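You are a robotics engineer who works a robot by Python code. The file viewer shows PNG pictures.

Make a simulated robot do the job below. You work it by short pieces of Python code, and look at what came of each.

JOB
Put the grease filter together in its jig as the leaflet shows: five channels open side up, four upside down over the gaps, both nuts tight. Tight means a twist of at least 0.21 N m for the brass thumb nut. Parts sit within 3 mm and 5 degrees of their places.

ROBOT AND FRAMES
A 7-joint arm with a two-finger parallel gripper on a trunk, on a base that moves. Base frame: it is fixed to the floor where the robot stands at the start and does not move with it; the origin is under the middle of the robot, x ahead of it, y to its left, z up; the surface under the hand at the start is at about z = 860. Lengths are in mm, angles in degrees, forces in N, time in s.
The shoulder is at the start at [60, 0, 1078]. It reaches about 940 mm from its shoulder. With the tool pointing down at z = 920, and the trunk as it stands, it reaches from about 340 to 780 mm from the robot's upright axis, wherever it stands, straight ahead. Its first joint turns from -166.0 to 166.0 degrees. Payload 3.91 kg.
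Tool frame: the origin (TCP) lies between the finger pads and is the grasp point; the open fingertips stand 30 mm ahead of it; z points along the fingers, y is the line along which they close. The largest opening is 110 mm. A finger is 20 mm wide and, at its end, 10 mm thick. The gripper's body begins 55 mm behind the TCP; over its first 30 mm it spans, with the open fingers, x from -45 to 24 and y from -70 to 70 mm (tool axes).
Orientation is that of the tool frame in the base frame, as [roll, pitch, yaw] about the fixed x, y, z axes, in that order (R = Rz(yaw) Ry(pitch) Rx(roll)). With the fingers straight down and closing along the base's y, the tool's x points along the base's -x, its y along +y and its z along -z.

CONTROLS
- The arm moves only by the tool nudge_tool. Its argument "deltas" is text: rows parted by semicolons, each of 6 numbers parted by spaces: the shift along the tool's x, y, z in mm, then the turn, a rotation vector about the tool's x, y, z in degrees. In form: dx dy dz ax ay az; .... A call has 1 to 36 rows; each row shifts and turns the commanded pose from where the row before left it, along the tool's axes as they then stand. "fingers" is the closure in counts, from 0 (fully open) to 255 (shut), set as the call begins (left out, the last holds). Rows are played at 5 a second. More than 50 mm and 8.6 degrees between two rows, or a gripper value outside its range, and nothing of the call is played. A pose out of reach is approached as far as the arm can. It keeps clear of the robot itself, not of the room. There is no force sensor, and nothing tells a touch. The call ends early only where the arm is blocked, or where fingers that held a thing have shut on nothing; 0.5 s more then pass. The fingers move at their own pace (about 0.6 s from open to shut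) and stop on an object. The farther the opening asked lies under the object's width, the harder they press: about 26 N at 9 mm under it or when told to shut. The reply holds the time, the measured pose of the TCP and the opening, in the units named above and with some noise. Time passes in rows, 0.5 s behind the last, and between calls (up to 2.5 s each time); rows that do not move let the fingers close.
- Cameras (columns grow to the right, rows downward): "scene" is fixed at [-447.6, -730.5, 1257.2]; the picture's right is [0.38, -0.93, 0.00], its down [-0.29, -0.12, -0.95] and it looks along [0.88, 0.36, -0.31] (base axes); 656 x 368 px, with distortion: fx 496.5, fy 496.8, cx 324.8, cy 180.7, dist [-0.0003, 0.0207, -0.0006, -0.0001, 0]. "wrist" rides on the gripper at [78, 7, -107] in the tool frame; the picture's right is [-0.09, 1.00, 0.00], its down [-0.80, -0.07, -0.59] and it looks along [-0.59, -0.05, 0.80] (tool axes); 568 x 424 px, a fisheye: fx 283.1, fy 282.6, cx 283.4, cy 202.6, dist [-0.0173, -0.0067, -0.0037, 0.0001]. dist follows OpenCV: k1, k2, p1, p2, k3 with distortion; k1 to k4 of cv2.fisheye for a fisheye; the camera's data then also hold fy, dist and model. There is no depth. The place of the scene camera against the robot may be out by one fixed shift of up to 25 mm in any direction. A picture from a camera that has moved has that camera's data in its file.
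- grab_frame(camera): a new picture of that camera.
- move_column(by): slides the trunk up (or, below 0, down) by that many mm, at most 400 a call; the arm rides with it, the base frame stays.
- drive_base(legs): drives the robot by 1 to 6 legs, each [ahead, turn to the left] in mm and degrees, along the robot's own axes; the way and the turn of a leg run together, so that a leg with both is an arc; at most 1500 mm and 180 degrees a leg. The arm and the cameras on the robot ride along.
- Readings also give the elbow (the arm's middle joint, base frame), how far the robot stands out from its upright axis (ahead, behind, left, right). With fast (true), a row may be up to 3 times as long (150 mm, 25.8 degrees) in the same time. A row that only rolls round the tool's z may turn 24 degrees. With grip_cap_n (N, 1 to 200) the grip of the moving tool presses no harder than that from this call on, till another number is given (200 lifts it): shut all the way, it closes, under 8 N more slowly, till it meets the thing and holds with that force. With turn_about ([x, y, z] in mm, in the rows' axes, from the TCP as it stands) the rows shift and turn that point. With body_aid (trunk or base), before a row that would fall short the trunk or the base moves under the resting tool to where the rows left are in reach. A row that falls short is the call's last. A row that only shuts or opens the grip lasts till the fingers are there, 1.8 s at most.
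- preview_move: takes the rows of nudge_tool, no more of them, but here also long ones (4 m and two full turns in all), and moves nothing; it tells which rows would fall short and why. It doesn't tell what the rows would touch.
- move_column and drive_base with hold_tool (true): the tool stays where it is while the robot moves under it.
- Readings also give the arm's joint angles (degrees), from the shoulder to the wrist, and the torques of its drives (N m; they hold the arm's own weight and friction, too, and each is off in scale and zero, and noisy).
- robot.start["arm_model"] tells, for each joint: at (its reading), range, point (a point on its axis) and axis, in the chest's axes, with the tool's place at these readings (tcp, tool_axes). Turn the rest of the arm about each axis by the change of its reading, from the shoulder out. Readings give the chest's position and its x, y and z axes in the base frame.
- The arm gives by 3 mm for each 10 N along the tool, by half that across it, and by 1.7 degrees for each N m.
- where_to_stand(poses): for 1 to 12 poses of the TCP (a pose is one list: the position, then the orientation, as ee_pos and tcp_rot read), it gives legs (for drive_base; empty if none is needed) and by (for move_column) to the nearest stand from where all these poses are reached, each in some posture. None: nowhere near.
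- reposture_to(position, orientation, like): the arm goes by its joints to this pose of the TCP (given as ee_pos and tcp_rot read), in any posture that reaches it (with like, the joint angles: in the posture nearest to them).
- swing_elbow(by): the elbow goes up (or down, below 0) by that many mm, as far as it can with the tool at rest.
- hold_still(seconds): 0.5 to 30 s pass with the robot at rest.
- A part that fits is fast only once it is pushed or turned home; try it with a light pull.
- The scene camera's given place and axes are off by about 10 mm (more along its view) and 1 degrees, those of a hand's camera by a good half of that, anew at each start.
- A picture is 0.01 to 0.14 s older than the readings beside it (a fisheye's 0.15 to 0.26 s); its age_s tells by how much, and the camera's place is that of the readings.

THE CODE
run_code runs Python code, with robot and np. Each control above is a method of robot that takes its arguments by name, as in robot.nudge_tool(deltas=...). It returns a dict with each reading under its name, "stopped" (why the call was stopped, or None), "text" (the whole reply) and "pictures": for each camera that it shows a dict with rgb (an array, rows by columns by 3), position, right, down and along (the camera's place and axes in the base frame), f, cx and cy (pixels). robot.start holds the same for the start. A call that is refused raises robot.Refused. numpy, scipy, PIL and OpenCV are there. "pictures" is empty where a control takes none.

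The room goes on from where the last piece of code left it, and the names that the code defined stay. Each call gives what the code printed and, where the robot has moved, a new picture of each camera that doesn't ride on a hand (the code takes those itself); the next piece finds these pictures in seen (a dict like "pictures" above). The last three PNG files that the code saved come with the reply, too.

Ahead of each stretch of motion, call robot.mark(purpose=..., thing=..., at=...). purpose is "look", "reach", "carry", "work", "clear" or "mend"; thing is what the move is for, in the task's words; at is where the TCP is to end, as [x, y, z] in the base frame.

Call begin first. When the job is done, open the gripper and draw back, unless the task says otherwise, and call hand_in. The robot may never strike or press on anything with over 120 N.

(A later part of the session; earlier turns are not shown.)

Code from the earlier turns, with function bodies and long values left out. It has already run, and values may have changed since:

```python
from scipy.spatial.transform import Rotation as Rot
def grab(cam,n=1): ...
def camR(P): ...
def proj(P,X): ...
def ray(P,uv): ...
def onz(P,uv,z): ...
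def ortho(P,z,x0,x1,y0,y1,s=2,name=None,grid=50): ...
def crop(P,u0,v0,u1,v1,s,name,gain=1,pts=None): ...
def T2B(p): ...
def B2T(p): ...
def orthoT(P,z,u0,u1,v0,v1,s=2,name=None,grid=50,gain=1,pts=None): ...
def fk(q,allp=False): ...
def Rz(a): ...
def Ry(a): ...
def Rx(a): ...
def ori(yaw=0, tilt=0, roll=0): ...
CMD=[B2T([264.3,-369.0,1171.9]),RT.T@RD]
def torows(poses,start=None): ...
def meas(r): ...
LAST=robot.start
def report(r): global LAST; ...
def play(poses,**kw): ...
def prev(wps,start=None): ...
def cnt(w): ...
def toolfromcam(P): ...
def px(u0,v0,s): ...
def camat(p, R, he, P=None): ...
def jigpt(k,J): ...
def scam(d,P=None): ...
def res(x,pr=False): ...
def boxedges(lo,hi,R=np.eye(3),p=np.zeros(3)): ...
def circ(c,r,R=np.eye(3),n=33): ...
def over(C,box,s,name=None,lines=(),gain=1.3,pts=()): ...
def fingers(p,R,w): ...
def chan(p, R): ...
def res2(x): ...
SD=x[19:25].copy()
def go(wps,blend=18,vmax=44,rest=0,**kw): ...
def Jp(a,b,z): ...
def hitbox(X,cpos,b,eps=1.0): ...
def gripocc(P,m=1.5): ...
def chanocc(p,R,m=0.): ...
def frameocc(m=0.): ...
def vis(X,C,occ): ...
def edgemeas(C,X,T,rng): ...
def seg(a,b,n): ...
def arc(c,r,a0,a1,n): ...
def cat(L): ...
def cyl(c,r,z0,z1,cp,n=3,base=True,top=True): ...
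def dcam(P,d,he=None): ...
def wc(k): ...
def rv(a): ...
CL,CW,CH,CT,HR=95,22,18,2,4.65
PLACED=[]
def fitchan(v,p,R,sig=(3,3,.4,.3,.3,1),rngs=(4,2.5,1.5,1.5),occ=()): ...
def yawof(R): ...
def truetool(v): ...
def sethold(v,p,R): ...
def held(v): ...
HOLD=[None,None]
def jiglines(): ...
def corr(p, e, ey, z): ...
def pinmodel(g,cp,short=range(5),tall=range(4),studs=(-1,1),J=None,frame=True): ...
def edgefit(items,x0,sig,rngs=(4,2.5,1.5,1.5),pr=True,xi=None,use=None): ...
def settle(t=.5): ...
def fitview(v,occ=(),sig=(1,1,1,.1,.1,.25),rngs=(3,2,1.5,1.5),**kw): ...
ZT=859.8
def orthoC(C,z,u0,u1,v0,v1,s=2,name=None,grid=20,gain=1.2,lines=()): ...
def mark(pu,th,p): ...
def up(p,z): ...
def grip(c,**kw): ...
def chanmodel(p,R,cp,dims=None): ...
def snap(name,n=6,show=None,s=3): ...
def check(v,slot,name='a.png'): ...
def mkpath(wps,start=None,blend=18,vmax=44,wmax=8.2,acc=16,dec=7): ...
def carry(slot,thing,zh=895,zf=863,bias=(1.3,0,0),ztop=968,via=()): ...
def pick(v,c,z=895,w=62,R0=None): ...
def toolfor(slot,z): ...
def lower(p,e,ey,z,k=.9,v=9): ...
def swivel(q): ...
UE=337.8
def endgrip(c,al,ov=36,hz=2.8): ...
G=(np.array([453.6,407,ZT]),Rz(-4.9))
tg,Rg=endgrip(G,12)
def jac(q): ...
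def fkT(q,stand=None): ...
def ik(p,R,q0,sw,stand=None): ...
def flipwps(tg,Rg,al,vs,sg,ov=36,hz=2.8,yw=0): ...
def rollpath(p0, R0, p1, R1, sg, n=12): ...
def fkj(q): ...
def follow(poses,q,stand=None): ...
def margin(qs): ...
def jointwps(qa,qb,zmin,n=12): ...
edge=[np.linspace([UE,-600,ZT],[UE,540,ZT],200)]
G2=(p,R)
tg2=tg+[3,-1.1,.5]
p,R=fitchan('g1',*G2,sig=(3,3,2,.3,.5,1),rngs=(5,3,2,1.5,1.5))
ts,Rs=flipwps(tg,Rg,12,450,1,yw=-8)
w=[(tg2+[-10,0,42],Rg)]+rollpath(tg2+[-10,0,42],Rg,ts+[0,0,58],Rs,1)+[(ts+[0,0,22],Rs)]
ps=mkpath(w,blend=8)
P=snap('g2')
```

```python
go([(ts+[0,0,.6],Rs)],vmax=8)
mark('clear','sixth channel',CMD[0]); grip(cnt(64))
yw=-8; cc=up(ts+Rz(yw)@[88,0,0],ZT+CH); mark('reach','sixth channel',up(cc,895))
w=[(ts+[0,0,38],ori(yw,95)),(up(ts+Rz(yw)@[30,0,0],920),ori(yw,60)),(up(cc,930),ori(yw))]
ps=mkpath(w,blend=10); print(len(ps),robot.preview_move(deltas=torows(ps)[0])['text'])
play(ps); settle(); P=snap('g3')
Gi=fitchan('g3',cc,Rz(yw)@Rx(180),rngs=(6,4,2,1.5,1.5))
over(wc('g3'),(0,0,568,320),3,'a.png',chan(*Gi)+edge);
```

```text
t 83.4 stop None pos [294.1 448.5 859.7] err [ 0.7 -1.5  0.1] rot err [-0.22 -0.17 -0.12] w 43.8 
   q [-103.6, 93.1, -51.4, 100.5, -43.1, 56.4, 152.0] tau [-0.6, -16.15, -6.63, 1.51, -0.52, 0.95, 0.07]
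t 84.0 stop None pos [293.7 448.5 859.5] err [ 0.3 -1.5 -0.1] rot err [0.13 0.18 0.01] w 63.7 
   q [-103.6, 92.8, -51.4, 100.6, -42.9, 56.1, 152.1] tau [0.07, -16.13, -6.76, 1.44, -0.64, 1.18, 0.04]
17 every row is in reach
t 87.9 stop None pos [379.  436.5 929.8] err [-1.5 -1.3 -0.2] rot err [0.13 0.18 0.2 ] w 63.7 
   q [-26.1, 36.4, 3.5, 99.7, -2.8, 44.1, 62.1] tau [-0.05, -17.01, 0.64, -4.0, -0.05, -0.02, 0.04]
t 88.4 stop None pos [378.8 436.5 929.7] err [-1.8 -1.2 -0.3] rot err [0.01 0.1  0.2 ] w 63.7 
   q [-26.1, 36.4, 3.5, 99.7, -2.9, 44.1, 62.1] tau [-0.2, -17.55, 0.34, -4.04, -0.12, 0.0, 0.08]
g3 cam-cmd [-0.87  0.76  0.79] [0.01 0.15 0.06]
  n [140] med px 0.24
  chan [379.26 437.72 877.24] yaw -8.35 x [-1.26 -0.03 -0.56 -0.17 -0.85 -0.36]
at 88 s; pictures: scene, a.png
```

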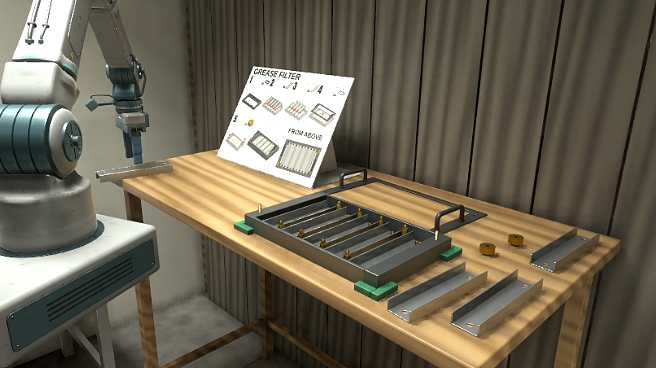

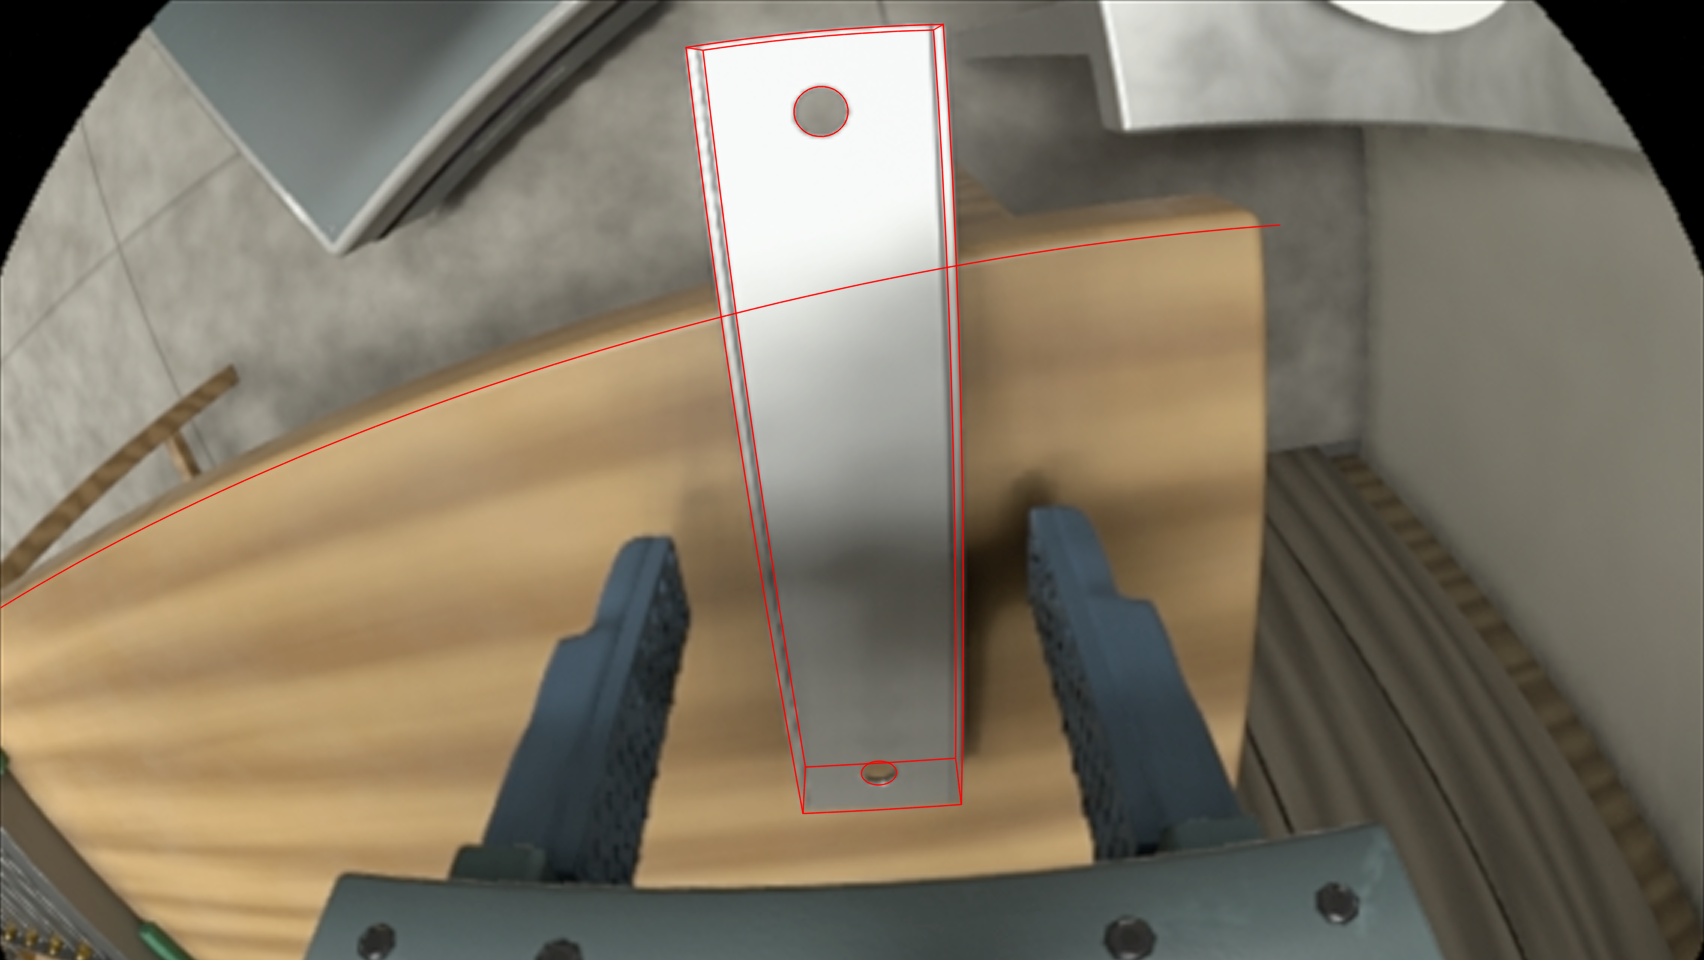

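```python
def pickinv(v,c,z=896.5):
    yw=yawof(c[1]); go([(up(c[0]+Rz(yw)@[8.5,0,0],z),ori(yw))],vmax=18); grip(255); P=snap(v)
    d=Rz(-yw)@(c[0]-P['tp']); p0=up(P['tp']+Rz(yw)@[d[0],-.3,0],ZT+CH)
    p,R=fitchan(v,p0,Rz(yw)@Rx(180),sig=(3,1,.4,.3,.3,.5),rngs=(3,2,1.5,1.5)); sethold(v,p,R); print('  hold',HOLD[0].round(2))
    assert 42<P['w']<45
pickinv('g4',Gi)
carry(87,'sixth channel',zh=912,zf=890,bias=(.7,0,0))
p,R,e,ey=check('g5',87)
```

```text
t 89.4 stop None pos [387.4 434.7 896.5] err [-0.3 -1.8  0. ] rot err [-0.06  0.31 -0.04] w 63.7 
   q [-25.6, 40.3, 3.0, 99.4, -2.9, 40.5, 61.8] tau [-0.35, -18.21, 0.42, -3.83, -0.12, -0.02, 0.07]
t 90.5 stop None pos [387.1 434.8 896.6] err [-0.5 -1.7  0.1] rot err [-0.06  0.31 -0.04] w 43.4 
   q [-25.6, 40.2, 3.0, 99.4, -2.9, 40.5, 61.8] tau [-0.91, -17.79, 0.05, -3.81, -0.22, -0.14, 0.12]
g4 cam-cmd [-0.36  0.04  0.57] [-0.04  0.1  -0.05]
  n [74] med px 0.25
  chan [378.27 436.84 877.55] yaw -8.36 x [-0.86  0.01 -0.25 -0.22 -0.51 -0.  ]
  hold [ 9.09 -0.41 19.2 ]
t 95.0 stop None pos [ 496.6 -145.9  931.7] err [-1.7 -1.4  0.5] rot err [ 0.   -0.1   0.11] w 43.4 
   q [41.5, 30.5, -3.4, 110.9, 3.1, 38.6, -24.2] tau [0.17, -16.42, 0.0, -4.06, -0.06, 0.08, 0.06]
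t 95.5 stop None pos [ 496.8 -146.   932. ] err [-1.5 -1.5  0.8] rot err [ 0.   -0.1   0.11] w 43.4 
   q [41.5, 30.5, -3.4, 110.9, 3.1, 38.6, -24.2] tau [-0.11, -16.15, -0.03, -4.04, -0.09, 0.07, 0.09]
g5 cam-cmd [-0.68 -1.35  1.68] [ 0.08 -0.21  0.16]
  n [271] med px 0.25
  view corr [ 0.04  0.61 -0.86  0.03 -0.1  -0.08]
  n [80] med px 0.29
  chan [ 488.6  -144.96  912.68] yaw 0.4 x [ 0.03  0.3   0.74  0.15 -0.49 -0.02]
  to go [-0.12  0.02  0.  ] -0.37 hold [ 9.06 -0.1  18.46] true-cmd [-0.68 -0.35 -0.03]
at 95 s; pictures: scene, a.png
```

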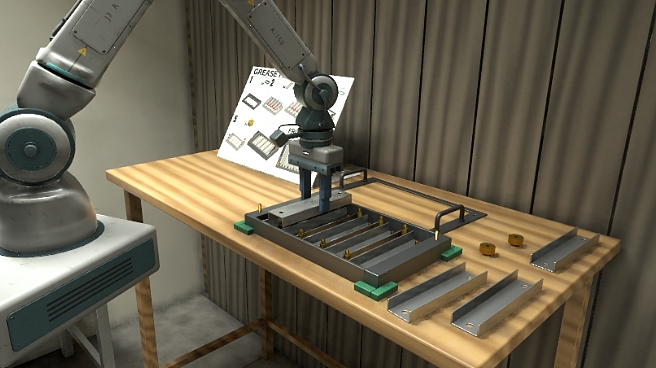

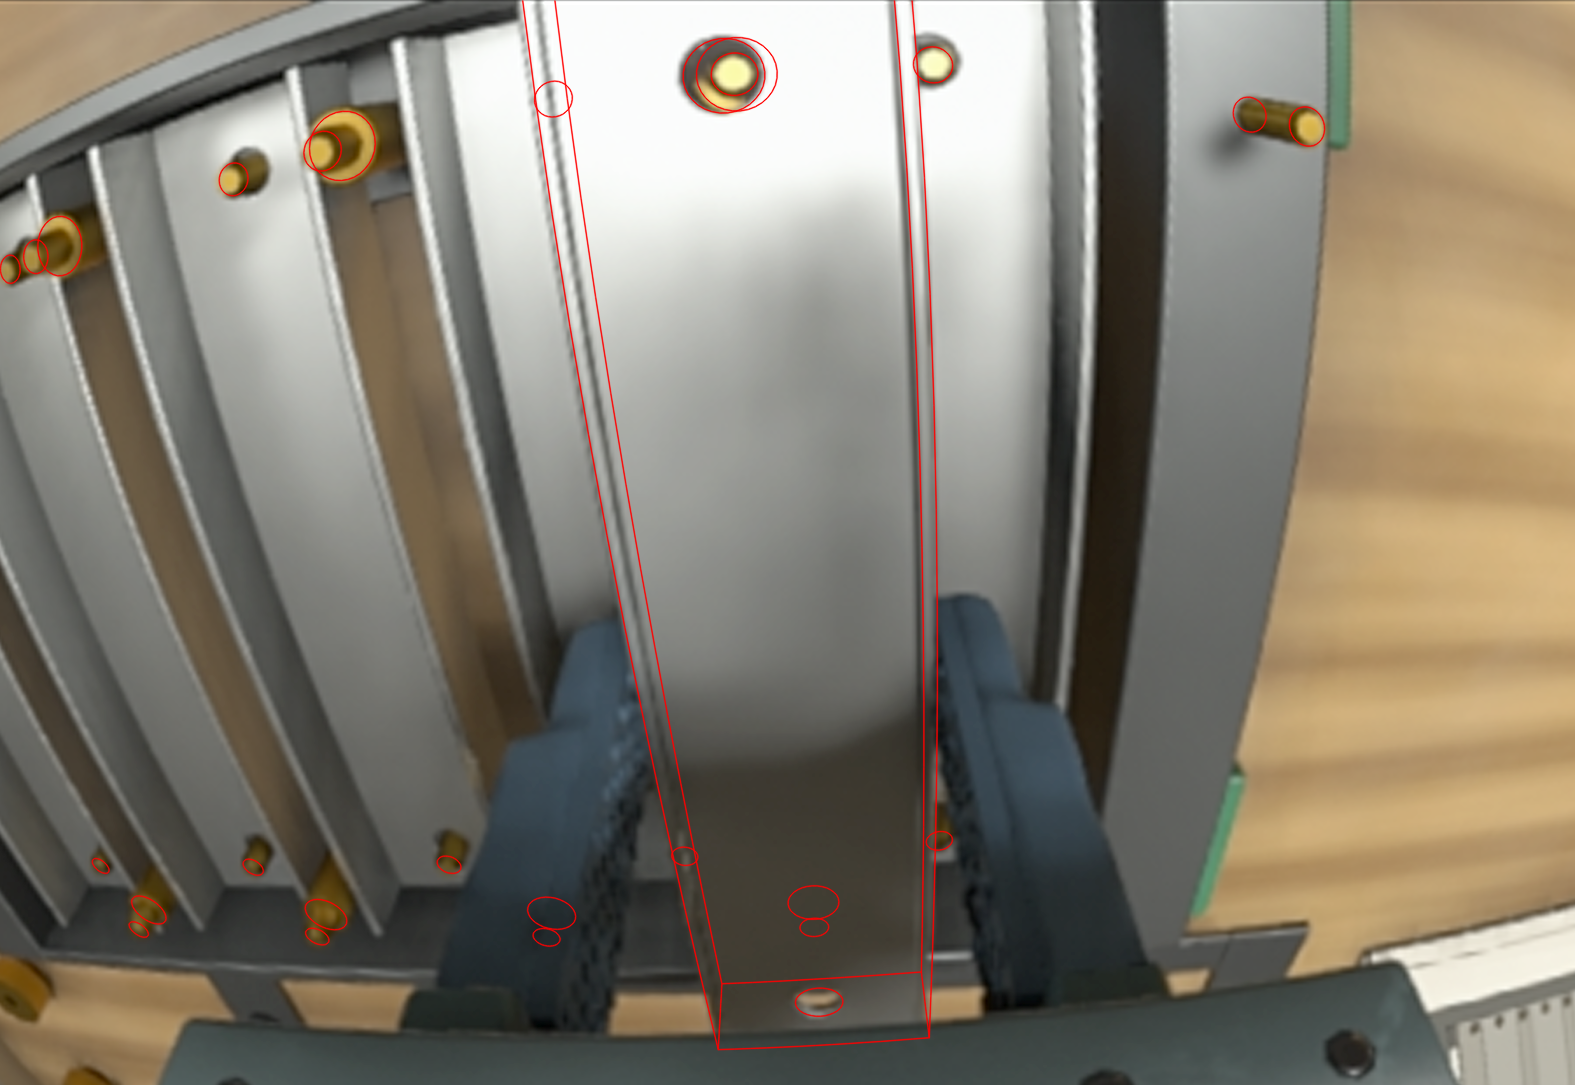

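```python
def lowerinv(p,e,ey,k=.85): go([corr(p,e*k,ey*k,p[2]-6),corr(p,e*k,ey*k,889.9)],blend=2,vmax=6)
lowerinv(p,e,ey); p,R,e,ey=check('g6',87)
```

```text
t 96.7 stop None pos [ 497.5 -146.2  909.2] err [-0.6 -1.7  0.8] rot err [-0.   -0.1   0.03] w 43.4 
   q [41.5, 33.0, -3.4, 111.4, 3.4, 35.7, -23.9] tau [-0.31, -16.26, 0.16, -3.35, -0.09, 0.06, 0.09]
t 97.2 stop None pos [ 497.4 -146.2  909.2] err [-0.8 -1.7  0.8] rot err [-0.    0.    0.03] w 43.4 
   q [41.5, 33.0, -3.4, 111.4, 3.4, 35.7, -23.9] tau [0.27, -15.98, 0.1, -3.31, -0.02, -0.1, 0.04]
g6 cam-cmd [-0.59 -0.1   0.87] [ 0.07 -0.07  0.01]
  n [239] med px 0.26
  view corr [-0.7   0.85 -0.6   0.03 -0.03 -0.16]
  n [84] med px 0.25
  chan [ 487.9  -144.41  889.95] yaw -0.27 x [-0.07 -0.1   0.05  0.08  0.15 -0.19]
  to go [ 0.58 -0.53  0.  ] 0.3 hold [ 9.13 -0.2  18.41] true-cmd [-1.15  0.26 -0.05]
at 97 s; pictures: scene, a.png
```

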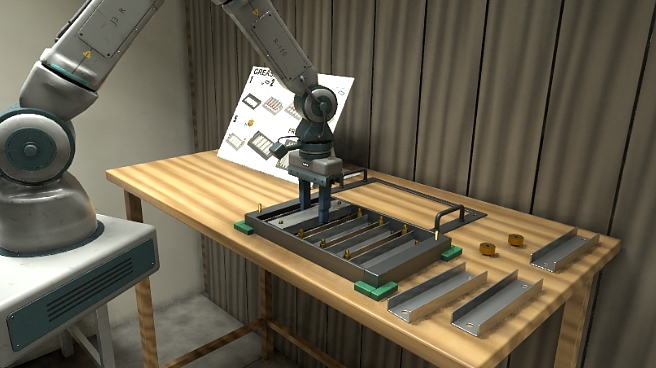

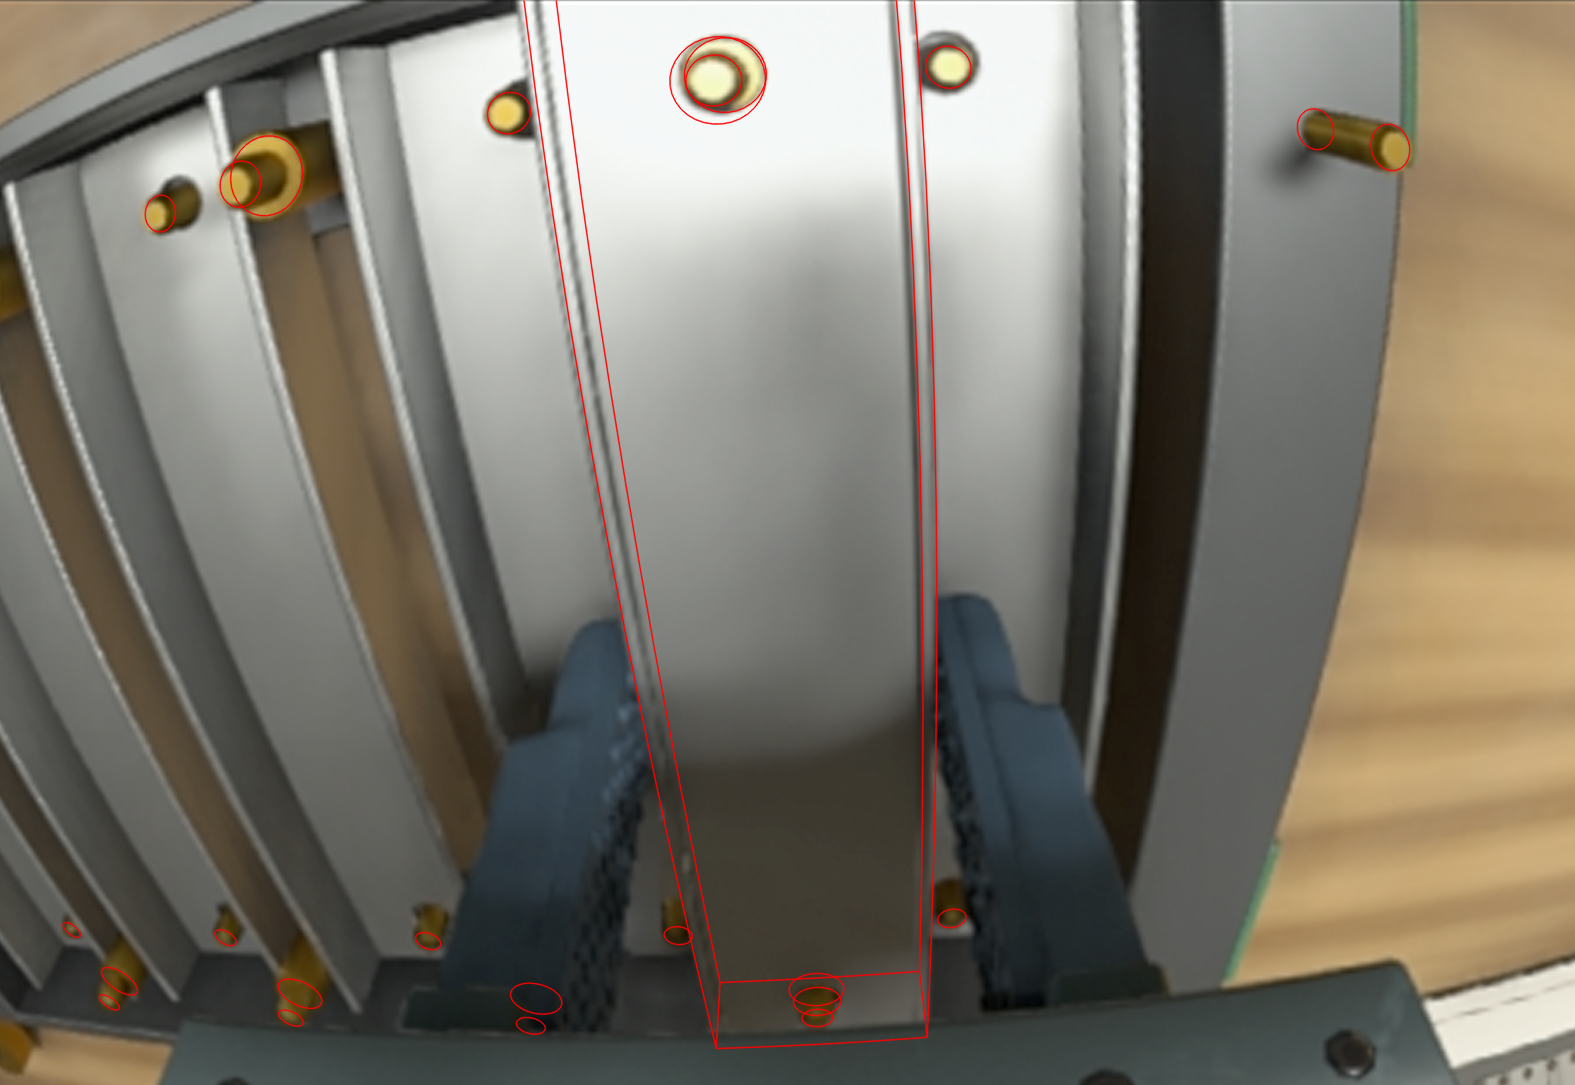

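```python
PLACED.append((p,R))
A=fitchan('d2',[457,-473.5,ZT],Rz(-4),sig=(3,3,.3,.1,.1,1),rngs=(5,3,2,1.5),occ=frameocc())
A=fitchan('v0',*A,sig=(3,3,.3,.1,.1,1),rngs=(3,2,1.5));B=fitchan('v0',[497,-551,ZT],Rz(-1.3),sig=(3,3,.3,.1,.1,1),rngs=(3,2,1.5));I=fitchan('v0',[750,-545,ZT],Rz(-2),sig=(5,4,.3,.1,.1,1),rngs=(4,3,2,1.5))
orthoC(wc('v0'),861,320,900,-620,-330,2.6,'a.png',lines=chan(*A)+chan(*B)+chan(*I))
def plan_reach(c,al,qguess,sws,ov=36,q0=None,start=None,stand=None,zmin=968):
    st=start or CMD;q0=LAST['joint angles'] if q0 is None else q0
    tg,Rg=endgrip(c,al,ov);pre=tg+Rz(yawof(c[1]))@[-22,0,22];out={}
    qa=follow(mkpath([(up(st[0],965),st[1])],start=st),q0,stand)[-1]
    for sw in sws:
        q,_=ik(pre+[-10,0,25],Rg,qguess,sw,stand);W=[]
        for s in np.arange(1,12)/12:
            a,b,_=fkT(qa+(q-qa)*s,stand);a[2]=max(a[2],zmin-15*s**3);W.append((a,b))
        ps=mkpath([(up(st[0],925),st[1],20),(up(st[0],962),st[1])]+W+[(pre+[-10,0,25],Rg),(pre,Rg)],blend=10,start=st);qs=follow(ps,q0,stand);out[sw]=(ps,qs)
        print(sw,len(ps),margin(qs),qs[-1].round(),swivel(qs[-1]).round(),np.array([p for p,_ in ps[4::5]]).round().tolist())
    return tg,Rg,out
def simflip(tg,Rg,al,vs_,yw,sg,ps,qs,slot,stand=None):
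    ts,Rs=flipwps(tg,Rg,al,vs_,sg,yw=yw);cc=ts+Rz(yw)@[95,0,0]
    w=[(tg,Rg),(tg+[-10,0,42],Rg)]+rollpath(tg+[-10,0,42],Rg,ts+[0,0,62],Rs,sg)+[(ts,Rs),(ts+[0,0,38],ori(yw,83+al)),(up(ts+Rz(yw)@[30,0,0],920),ori(yw,60)),(up(cc,930),ori(yw)),(up(cc,895),ori(yw)),(up(cc,965),ori(yw)),((497,-232+slot,965),ori()),((497,-232+slot,908),ori())]
    q2=follow(mkpath(w,blend=5,start=ps[-1]),qs[-1],stand); print('    ',sg,vs_,yw,margin(q2),q2[:,5].min().round(),q2[-1].round(),np.round([swivel(q) for q in q2[::8]])); return q2
tg,Rg,out=plan_reach(A,12,[100,50,0,110,90,70,10],(-20,0,20,40),ov=34)
for sw in out:
    print(sw)
    for sg in(1,-1): simflip(tg,Rg,12,-478,0,sg,*out[sw],29)
```

```text
n [182] med px 0.4
  chan [ 454.38 -473.9   859.63] yaw -4.62 x [-2.62 -0.4  -0.17 -0.18  0.2  -0.62]
  n [175] med px 0.25
  chan [ 454.46 -473.9   859.53] yaw -4.15 x [ 0.09  0.   -0.1  -0.06  0.06  0.47]
  n [172] med px 0.33
  chan [ 494.07 -550.84  859.61] yaw -1.02 x [-2.93  0.16 -0.19 -0.07  0.12  0.28]
  n [166] med px 0.27
  chan [ 751.5  -547.24  859.73] yaw -2.64 x [ 1.5  -2.24 -0.07  0.01  0.03 -0.64]
-20 29 [ 67.  62. 137.  36.  61.  36. 148.] [ 97.  56.  -7. 106. 103.  79.  20.] -6.0 [[474.0, -160.0, 968.0], [446.0, -186.0, 968.0], [437.0, -231.0, 966.0], [420.0, -318.0, 962.0], [354.0, -440.0, 944.0]]
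0 29 [ 65.  62. 139.  36.  62.  37. 148.] [ 99.  56.  -5. 106. 102.  78.  20.] -4.0 [[478.0, -163.0, 968.0], [453.0, -197.0, 968.0], [440.0, -249.0, 966.0], [417.0, -333.0, 962.0], [351.0, -443.0, 942.0]]
20 28 [ 64.  62. 141.  36.  62.  38. 148.] [100.  56.  -4. 106. 102.  77.  19.] -3.0 [[481.0, -167.0, 968.0], [458.0, -209.0, 967.0], [441.0, -270.0, 965.0], [408.0, -358.0, 961.0], [339.0, -458.0, 931.0]]
40 28 [ 63.  63. 141.  36.  63.  39. 148.] [100.  55.  -3. 106. 101.  76.  19.] -2.0 [[484.0, -169.0, 968.0], [462.0, -214.0, 967.0], [444.0, -274.0, 965.0], [410.0, -360.0, 961.0], [339.0, -459.0, 931.0]]
-20
     1 -478 0 [  54.   44.  101.   40.   59.   16. -131.] 46.0 [ 19.  43. -42. 107.  40.  46. 301.] [ -6.  -5.  -1.   2. -12. -32. -27.]
     -1 -478 0 [67. 41. 70. 36. 45. -4. 14.] 67.0 [  3.  64. -72. 107.  68.  67. -78.] [ -6.  -8. -15. -26. -41. -60. -59.]
0
     1 -478 0 [  53.   44.  102.   40.   60.   17. -132.] 45.0 [ 20.  43. -41. 107.  39.  45. 302.] [ -4.  -3.  -0.   3. -11. -31. -27.]
     -1 -478 0 [66. 42. 73. 36. 46. -2. 12.] 64.0 [  4.  61. -69. 107.  65.  64. -76.] [ -4.  -7. -12. -23. -37. -57. -55.]
20
     1 -478 0 [  52.   44.  102.   40.   61.   17. -132.] 45.0 [ 20.  43. -40. 107.  38.  45. 302.] [ -3.  -2.   1.   4. -11. -31. -26.]
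     -1 -478 0 [65. 42. 76. 36. 47. -0. 12.] 61.0 [  5.  58. -66. 107.  62.  61. -75.] [ -3.  -5. -11. -20. -35. -54. -51.]
40
     1 -478 0 [  52.   44.  103.   40.   61.   18. -133.] 45.0 [ 21.  42. -40. 107.  38.  45. 302.] [ -2.  -1.   1.   5. -10. -30. -26.]
     -1 -478 0 [64. 42. 77. 36. 47.  1. 11.] 60.0 [  6.  57. -65. 107.  61.  60. -74.] [ -2.  -5. -10. -19. -33. -53. -50.]
at 97 s; pictures: a.png
```

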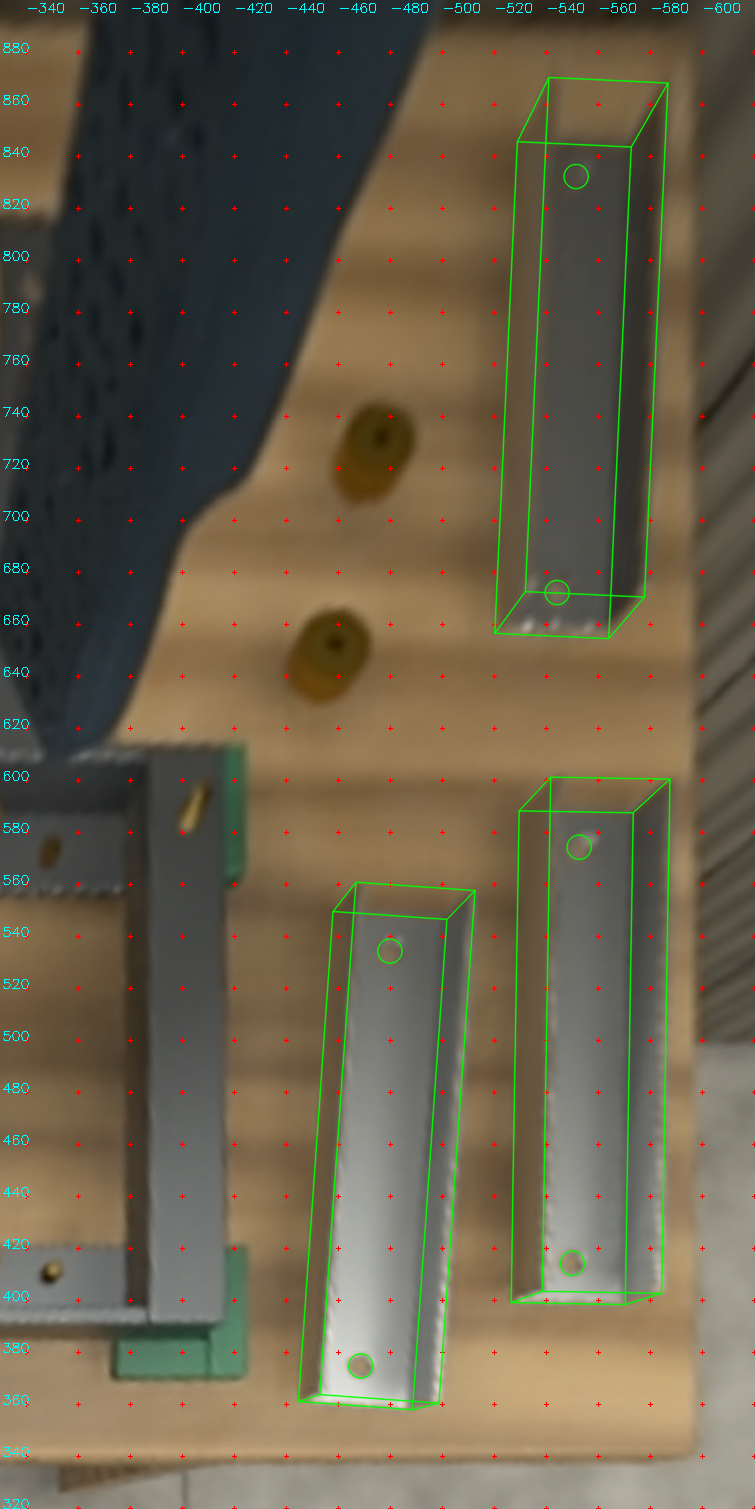

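```python
for c,al,vs_ in((A,12,-478),(B,20,-500)):
    tg,Rg=endgrip(c,al,34);pre=tg+Rz(yawof(c[1]))@[-22,0,22]
    for sw in(15,25,35,45,55):
        q,_=ik(pre,Rg,[100,50,0,110,90,70,10],sw); print(al,sw,q.round())
        for yw in(0,): simflip(tg,Rg,al,vs_,yw,-1,[(pre,Rg)],[q],29)
tg,Rg=endgrip(A,12,34);pre=tg+Rz(yawof(A[1]))@[-22,0,22]
for mid in[((470,-330,975),ori(0,0,150)),((470,-330,975),ori(0,0,100)),((470,-380,975),ori(0,60,30)),((470,-380,975),ori(-40,70,30)),((470,-380,975),ori(-40,70,150)),((420,-380,975),ori(30,50,120)),((420,-420,975),ori(0,20,179))]:
    ps=mkpath([(up(CMD[0],962),CMD[1]),mid,(pre+[-10,0,25],Rg),(pre,Rg)]);qs=follow(ps,LAST['joint angles']);print(len(ps),margin(qs),qs[-1].round(),swivel(qs[-1]).round())
```

```text
12 15 [116.  57.  17. 106.  92.  62.  18.]
     -1 -478 0 [ 47.  44. 107.  36.  58.  22.   7.] 43.0 [ 24.  41. -36. 107.  34.  43. -55.] [ 15.  15.  13.   9.  -6. -27. -22.]
12 25 [125.  60.  28. 106.  86.  53.  18.]
     -1 -478 0 [ 36.  41. 117.  36.  63.  34.   8.] 40.0 [ 32.  38. -24. 107.  23.  40. -46.] [ 26.  27.  27.  26.   5. -18. -14.]
12 35 [132.  64.  38. 106.  80.  45.  19.]
     -1 -478 0 [ 24.  33. 103.  36.  70.  49.  12.] 35.0 [ 40.  36. -14. 107.  13.  39. -38.] [ 36.  41.  44.  46.  15. -11.  -8.]
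12 45 [138.  69.  47. 106.  72.  37.  22.]
     -1 -478 0 [ 9. 15. 79. 36. 85. 59. 33.] 23.0 [ 52.  36.   2. 107.  -2.  38. -25.] [46. 63. 77. 81. 31.  1.  1.]
12 55 [143.  75.  55. 106.  61.  30.  28.]
     -1 -478 0 [  4.  -6.  60.  36. 102.  56.  65.] 9.0 [ 74.  40.  32. 107. -30.  42.  -3.] [ 56.  80.  98. 111.  51.  23.  20.]
20 15 [111.  61.  17.  84.  78.  55.  40.]
     -1 -500 0 [ 44.  39. 109.  40.  53.  19.  10.] 43.0 [ 25.  40. -34. 107.  32.  43. -53.] [ 15.  21.  20.  16.  -2. -27. -21.]
20 25 [117.  64.  28.  84.  69.  49.  43.]
     -1 -500 0 [ 29.  31. 103.  40.  62.  37.  13.] 35.0 [ 37.  37. -17. 107.  16.  39. -41.] [ 25.  40.  43.  43.  17. -14. -10.]
20 35 [123.  67.  38.  84.  59.  42.  47.]
     -1 -500 0 [ 8. -6. 60. 40. 99. 54. 54.] 5.0 [ 69.  38.  24. 107. -23.  40.  -9.] [ 35.  70. 101. 109.  57.  18.  14.]
20 45 [128.  72.  47.  84.  46.  37.  54.]
     -1 -500 0 [  7. -20.  43.  40. 113.  44.  72.] 3.0 [ 89.  50.  54. 107. -51.  52.  13.] [ 45.  78. 111. 131.  78.  46.  38.]
20 55 [133.  77.  56.  84.  31.  33.  63.]
     -1 -500 0 [  7. -26.  33.  40.  94.  32.  80.] 3.0 [ 98.  66.  74. 107. -70.  69.  24.] [ 55.  81. 117. 141.  97.  68.  62.]
34 [ 68.  62. 108.  36.  60.  35.  88.] [ 96.  56.  -8. 106. 104.  80.  20.] -7.0
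31 [ 63.  63. 119.  36.  63.  39. 130.] [100.  55.  -3. 106. 101.  76.  19.] -3.0
32 [34. 56. 90. 30. 81. 66. 70.] [129.  62.  34. 106.  83.  49.  18.] 31.0
34 [ 16.  37.  76.  18. 117.  64. 133.] [147.  81.  61. 106.  47.  23.  38.] 64.0
31 [ 82.  58. 115.  17. -83.  22. 135.] [  82.   60.  -27.  106. -247.   93.   24.] -24.0
28 [ 59.  63. 143.  36.  65.  42. 144.] [105.  55.   2. 106.  99.  72.  19.] 2.0
34 [ 68.  62. 114.  36.  60.  35.  89.] [ 95.  56.  -9. 106. 104.  80.  20.] -8.0
at 97 s; pictures: none, as the robot has not moved
```

```python
def body_pts(p,R,w=50):
    L=[[x,y,z] for x in(-10,10) for y in(-w/2-10,w/2+10) for z in(30,)]+[[x,y,z] for x in(-45,24) for y in(-65,65) for z in(-55,-100)]+[[105,7,-105],[80,7,-85]]
    return np.array(L)@R.T+p
def reachpath(mid,pre,Rg,st=None,z0=955):
    st=st or CMD; return mkpath([(up(st[0],925),st[1],22),(up(st[0],z0),st[1]),mid,(pre+[-8,0,22],Rg),(pre,Rg)],start=st,blend=12)
for o in[(0,60,50),(-10,55,60),(-15,55,70),(-20,55,70),(-20,50,70),(-25,45,75),(-10,50,50)]:
    mid=((450,-340,975),ori(*o));ps=reachpath(mid,pre,Rg);qs=follow(ps,LAST['joint angles']);print(o,len(ps),margin(qs),qs[:,5].min().round(),qs[-1].round(),swivel(qs[-1]).round(),[int(body_pts(*a)[:,2].min()) for a in ps[::3]])
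    simflip(tg,Rg,12,-478,0,-1,ps,qs,29)
```

```text
(0, 60, 50) 31 [ 36.  57. 101.  25.  69.  64.  67.] 20.0 [127.  61.  31. 106.  84.  51.  18.] 28.0 [889, 924, 924, 927, 925, 916, 899, 883, 880, 887, 868]
     -1 -478 0 [ 32.  39. 112.  36.  65.  39.   9.] 39.0 [ 35.  37. -21. 107.  19.  40. -43.] [ 29.  31.  32.  32.   8. -16. -12.]
(-10, 55, 60) 30 [ 33.  55. 100.  23.  47.  67.  68.] 13.0 [130.  63.  35. 106.  82.  48.  18.] 32.0 [889, 924, 923, 925, 927, 917, 906, 889, 885, 881]
     -1 -478 0 [ 27.  36. 107.  36.  68.  44.  10.] 37.0 [ 37.  37. -17. 107.  16.  39. -40.] [ 33.  36.  38.  39.  12. -13. -10.]
(-15, 55, 70) 30 [ 34.  55. 106.  21.  36.  66.  74.] 13.0 [129.  63.  34. 106.  82.  48.  18.] 31.0 [889, 924, 922, 923, 926, 921, 909, 894, 887, 881]
     -1 -478 0 [ 29.  37. 109.  36.  67.  43.  10.] 38.0 [ 37.  37. -18. 107.  17.  39. -41.] [ 32.  35.  37.  37.  11. -14. -11.]
(-20, 55, 70) 31 [ 31.  54. 100.  19.  25.  70.  69.] 7.0 [132.  64.  38. 106.  79.  45.  19.] 35.0 [888, 924, 923, 923, 925, 923, 911, 900, 889, 889, 868]
     -1 -478 0 [ 23.  33. 103.  36.  71.  49.  13.] 35.0 [ 40.  36. -13. 107.  13.  39. -38.] [ 36.  42.  45.  47.  16. -11.  -8.]
(-20, 50, 70) 31 [ 33.  55. 105.  21.  32.  67.  78.] 5.0 [130.  63.  35. 106.  82.  48.  18.] 32.0 [888, 924, 923, 923, 925, 923, 911, 903, 890, 889, 868]
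     -1 -478 0 [ 27.  36. 107.  36.  68.  44.  11.] 37.0 [ 38.  37. -17. 107.  16.  39. -40.] [ 33.  37.  39.  40.  12. -13. -10.]
(-25, 45, 75) 31 [ 38.  57. 108.  22.  35.  62.  93.] 2.0 [126.  61.  29. 106.  85.  52.  18.] 26.0 [888, 924, 924, 924, 925, 926, 913, 905, 895, 889, 868]
     -1 -478 0 [ 34.  40. 115.  36.  64.  36.   8.] 40.0 [ 33.  38. -23. 107.  21.  40. -45.] [ 27.  28.  29.  28.   6. -17. -14.]
(-10, 50, 50) 30 [32. 55. 76. 24. 82. 67. 91.] -12.0 [130.  63.  35. 106.  82.  48.  18.] 32.0 [889, 925, 925, 928, 922, 913, 904, 889, 885, 881]
     -1 -478 0 [ 28.  36. 108.  36.  68.  44.  10.] 37.0 [ 37.  37. -17. 107.  16.  39. -40.] [ 32.  36.  38.  39.  12. -13. -10.]
at 97 s; pictures: none, as the robot has not moved
```

```python
def clearance(ps):
    m=99
    for a in ps[4:]:
        X=np.vstack([np.concatenate(boxedges((-45,-65,-100),(24,65,-55),a[1],a[0])),body_pts(*a)]);d=np.maximum(np.maximum([385,-406,0]-X,X-[592,-58,897]),0);m=min(m,np.linalg.norm(d,axis=1).min())
    return m
ps=reachpath(((450,-340,978),ori(-5,60,50)),pre,Rg);qs=follow(ps,LAST['joint angles']);print(len(ps),margin(qs),qs[:,5].min(),swivel(qs[-1]),clearance(ps))
t=robot.preview_move(deltas=torows(ps)[0])['text'];print(t)
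assert clearance(ps)>18 and t.startswith('every') and qs[:,5].min()>12
mark('clear','sixth channel',CMD[0]); grip(cnt(57))
mark('reach','seventh channel',tg)
play(ps); settle(); P=snap('a0')
A2=fitchan('a0',A[0]+[2,0,1],A[1],sig=(3,3,2,.3,.5,1),rngs=(5,3,2,1.5,1.5)); print(A2[0]-A2[1]@[95,0,0])
over(wc('a0'),(0,0,568,424),3,'a.png',chan(*A2)+edge)
over(scam(SD,grab('scene',8)),(230,170,560,368),5,'b.png',fingers(P['tp'],P['tR'],P['w'])+boxedges((-45,-60,-85),(24,60,-55),P['tR'],P['tp']),gain=1.3);
```

```text
31 [31. 54. 92. 23. 52. 69. 53.] 11.907051292388307 34.18195140027388 5.679799435519158
every row is in reach
Traceback (most recent call last):
  File "code49", line 9, in <module>
    assert clearance(ps)>18 and t.startswith('every') and qs[:,5].min()>12
           ^^^^^^^^^^^^^^^^^^^^^^^^^^^^^^^^^^^^^^^^^^^^^^^^^^^^^^^^^^^^^^^
AssertionError
at 97 s; pictures: scene
```

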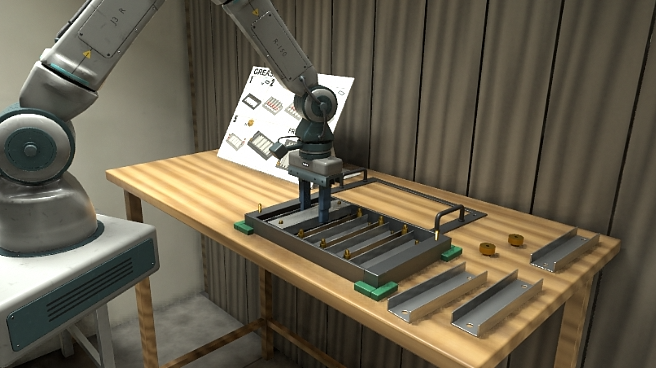

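```python
def reachpath(mid,pre,Rg,st=None,z0=958,h=40):
    st=st or CMD; return mkpath([(up(st[0],925),st[1],22),(up(st[0],z0),st[1]),mid,(pre+[-10,0,h],Rg),(pre,Rg)],start=st,blend=12)
for m,o in[((450,-350,1005),(-3,60,47)),((445,-360,1000),(0,62,45)),((450,-350,1000),(0,60,42))]:
    ps=reachpath((m,ori(*o)),pre,Rg);qs=follow(ps,LAST['joint angles']);print(len(ps),margin(qs),qs[:,5].min(),swivel(qs[-1]),clearance(ps))
```

```text
32 [ 39.  58. 110.  26.  67.  60.  70.] 23.224039736007313 23.877500889560828 26.339306860237546
32 [ 39.  58. 109.  27.  73.  60.  71.] 24.967204443831967 23.61022596265193 25.706813213194003
32 [ 39.  58. 107.  27.  75.  60.  68.] 23.51860376386995 24.29760277380063 24.775606534206602
at 97 s; pictures: none, as the robot has not moved
```

```python
def bestreach(pre,Rg,swt,mids,stand=None):
    best=None
    for m in mids:
        for y in(-12,-6,0,8):
            for ti in(52,62,70):
                for ro in(25,45,65):
                    ps=reachpath((m,ori(y,ti,ro)),pre,Rg)
                    if len(ps)>36: continue
                    qs=follow(ps,LAST['joint angles'],stand)
                    c=abs(swivel(qs[-1])-swt)+max(0,20-qs[:,5].min())+2*max(0,22-clearance(ps))+max(0,18-margin(qs).min())+.5*len(ps)
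                    if best is None or c<best[0]: best=(c,ps,qs,m,(y,ti,ro))
    c,ps,qs,m,o=best;print(m,o,len(ps),margin(qs),qs[:,5].min().round(),swivel(qs[-1]).round(),round(clearance(ps)));return ps,qs
ps,qs=bestreach(pre,Rg,35,[(450,-350,1008),(470,-400,1005)]); q2=simflip(tg,Rg,12,-478,0,-1,ps,qs,29)
t=robot.preview_move(deltas=torows(ps)[0])['text'];print(t)
assert clearance(ps)>18 and t.startswith('every') and qs[:,5].min()>12 and margin(q2).min()>8
mark('clear','sixth channel',CMD[0]); grip(cnt(57))
mark('reach','seventh channel',tg)
play(ps); settle(); P=snap('a0')
A2=fitchan('a0',A[0]+[2,0,1],A[1],sig=(3,3,2,.3,.5,1),rngs=(5,3,2,1.5,1.5)); print(A2[0]-A2[1]@[95,0,0])
over(wc('a0'),(0,0,568,424),3,'a.png',chan(*A2)+edge)
over(scam(SD,grab('scene',8)),(230,170,560,368),5,'b.png',fingers(P['tp'],P['tR'],P['w'])+boxedges((-45,-60,-85),(24,60,-55),P['tR'],P['tp']),gain=1.3);
```

```text
(470, -400, 1005) (-6, 70, 45) 33 [31. 54. 96. 30. 61. 68. 55.] 19.0 34.0 29
     -1 -478 0 [ 25.  35. 105.  36.  69.  46.  11.] 36.0 [ 39.  36. -15. 107.  14.  39. -39.] [ 34.  39.  42.  43.  14. -12.  -9.]
every row is in reach
t 97.8 stop None pos [ 497.4 -146.3  909. ] err [-0.7 -1.8  0.6] rot err [-0.    0.    0.03] w 57.3 
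   q [41.5, 33.0, -3.4, 111.4, 3.4, 35.7, -23.9] tau [-0.03, -15.93, 0.1, -3.51, -0.08, -0.04, 0.05]
t 104.7 stop None pos [ 342.6 -465.3  901.5] err [0.2 0.5 0.9] rot err [-0.04 -0.2   0.06] w 57.3 
   q [132.1, 64.3, 37.9, 105.9, 79.8, 45.4, 18.9] tau [-0.19, -18.0, 5.21, -1.43, 0.25, 1.07, 0.05]
t 105.2 stop None pos [ 342.5 -465.3  901.7] err [0.1 0.5 1.1] rot err [-0.08 -0.2   0.06] w 57.3 
   q [132.1, 64.2, 37.9, 105.9, 79.8, 45.4, 18.9] tau [-0.22, -18.4, 5.25, -1.11, 0.16, 1.19, 0.05]
a0 cam-cmd [-0.64 -0.29  0.76] [-0.08 -0.26  0.02]
  n [186] med px 0.14
  chan [ 457.62 -474.38  859.53] yaw -4.04 x [ 1.16 -0.47 -1.    0.16 -0.16  0.11]
[ 362.85829936 -467.67745208  859.70358902]
at 105 s; pictures: scene, a.png, b.png
```

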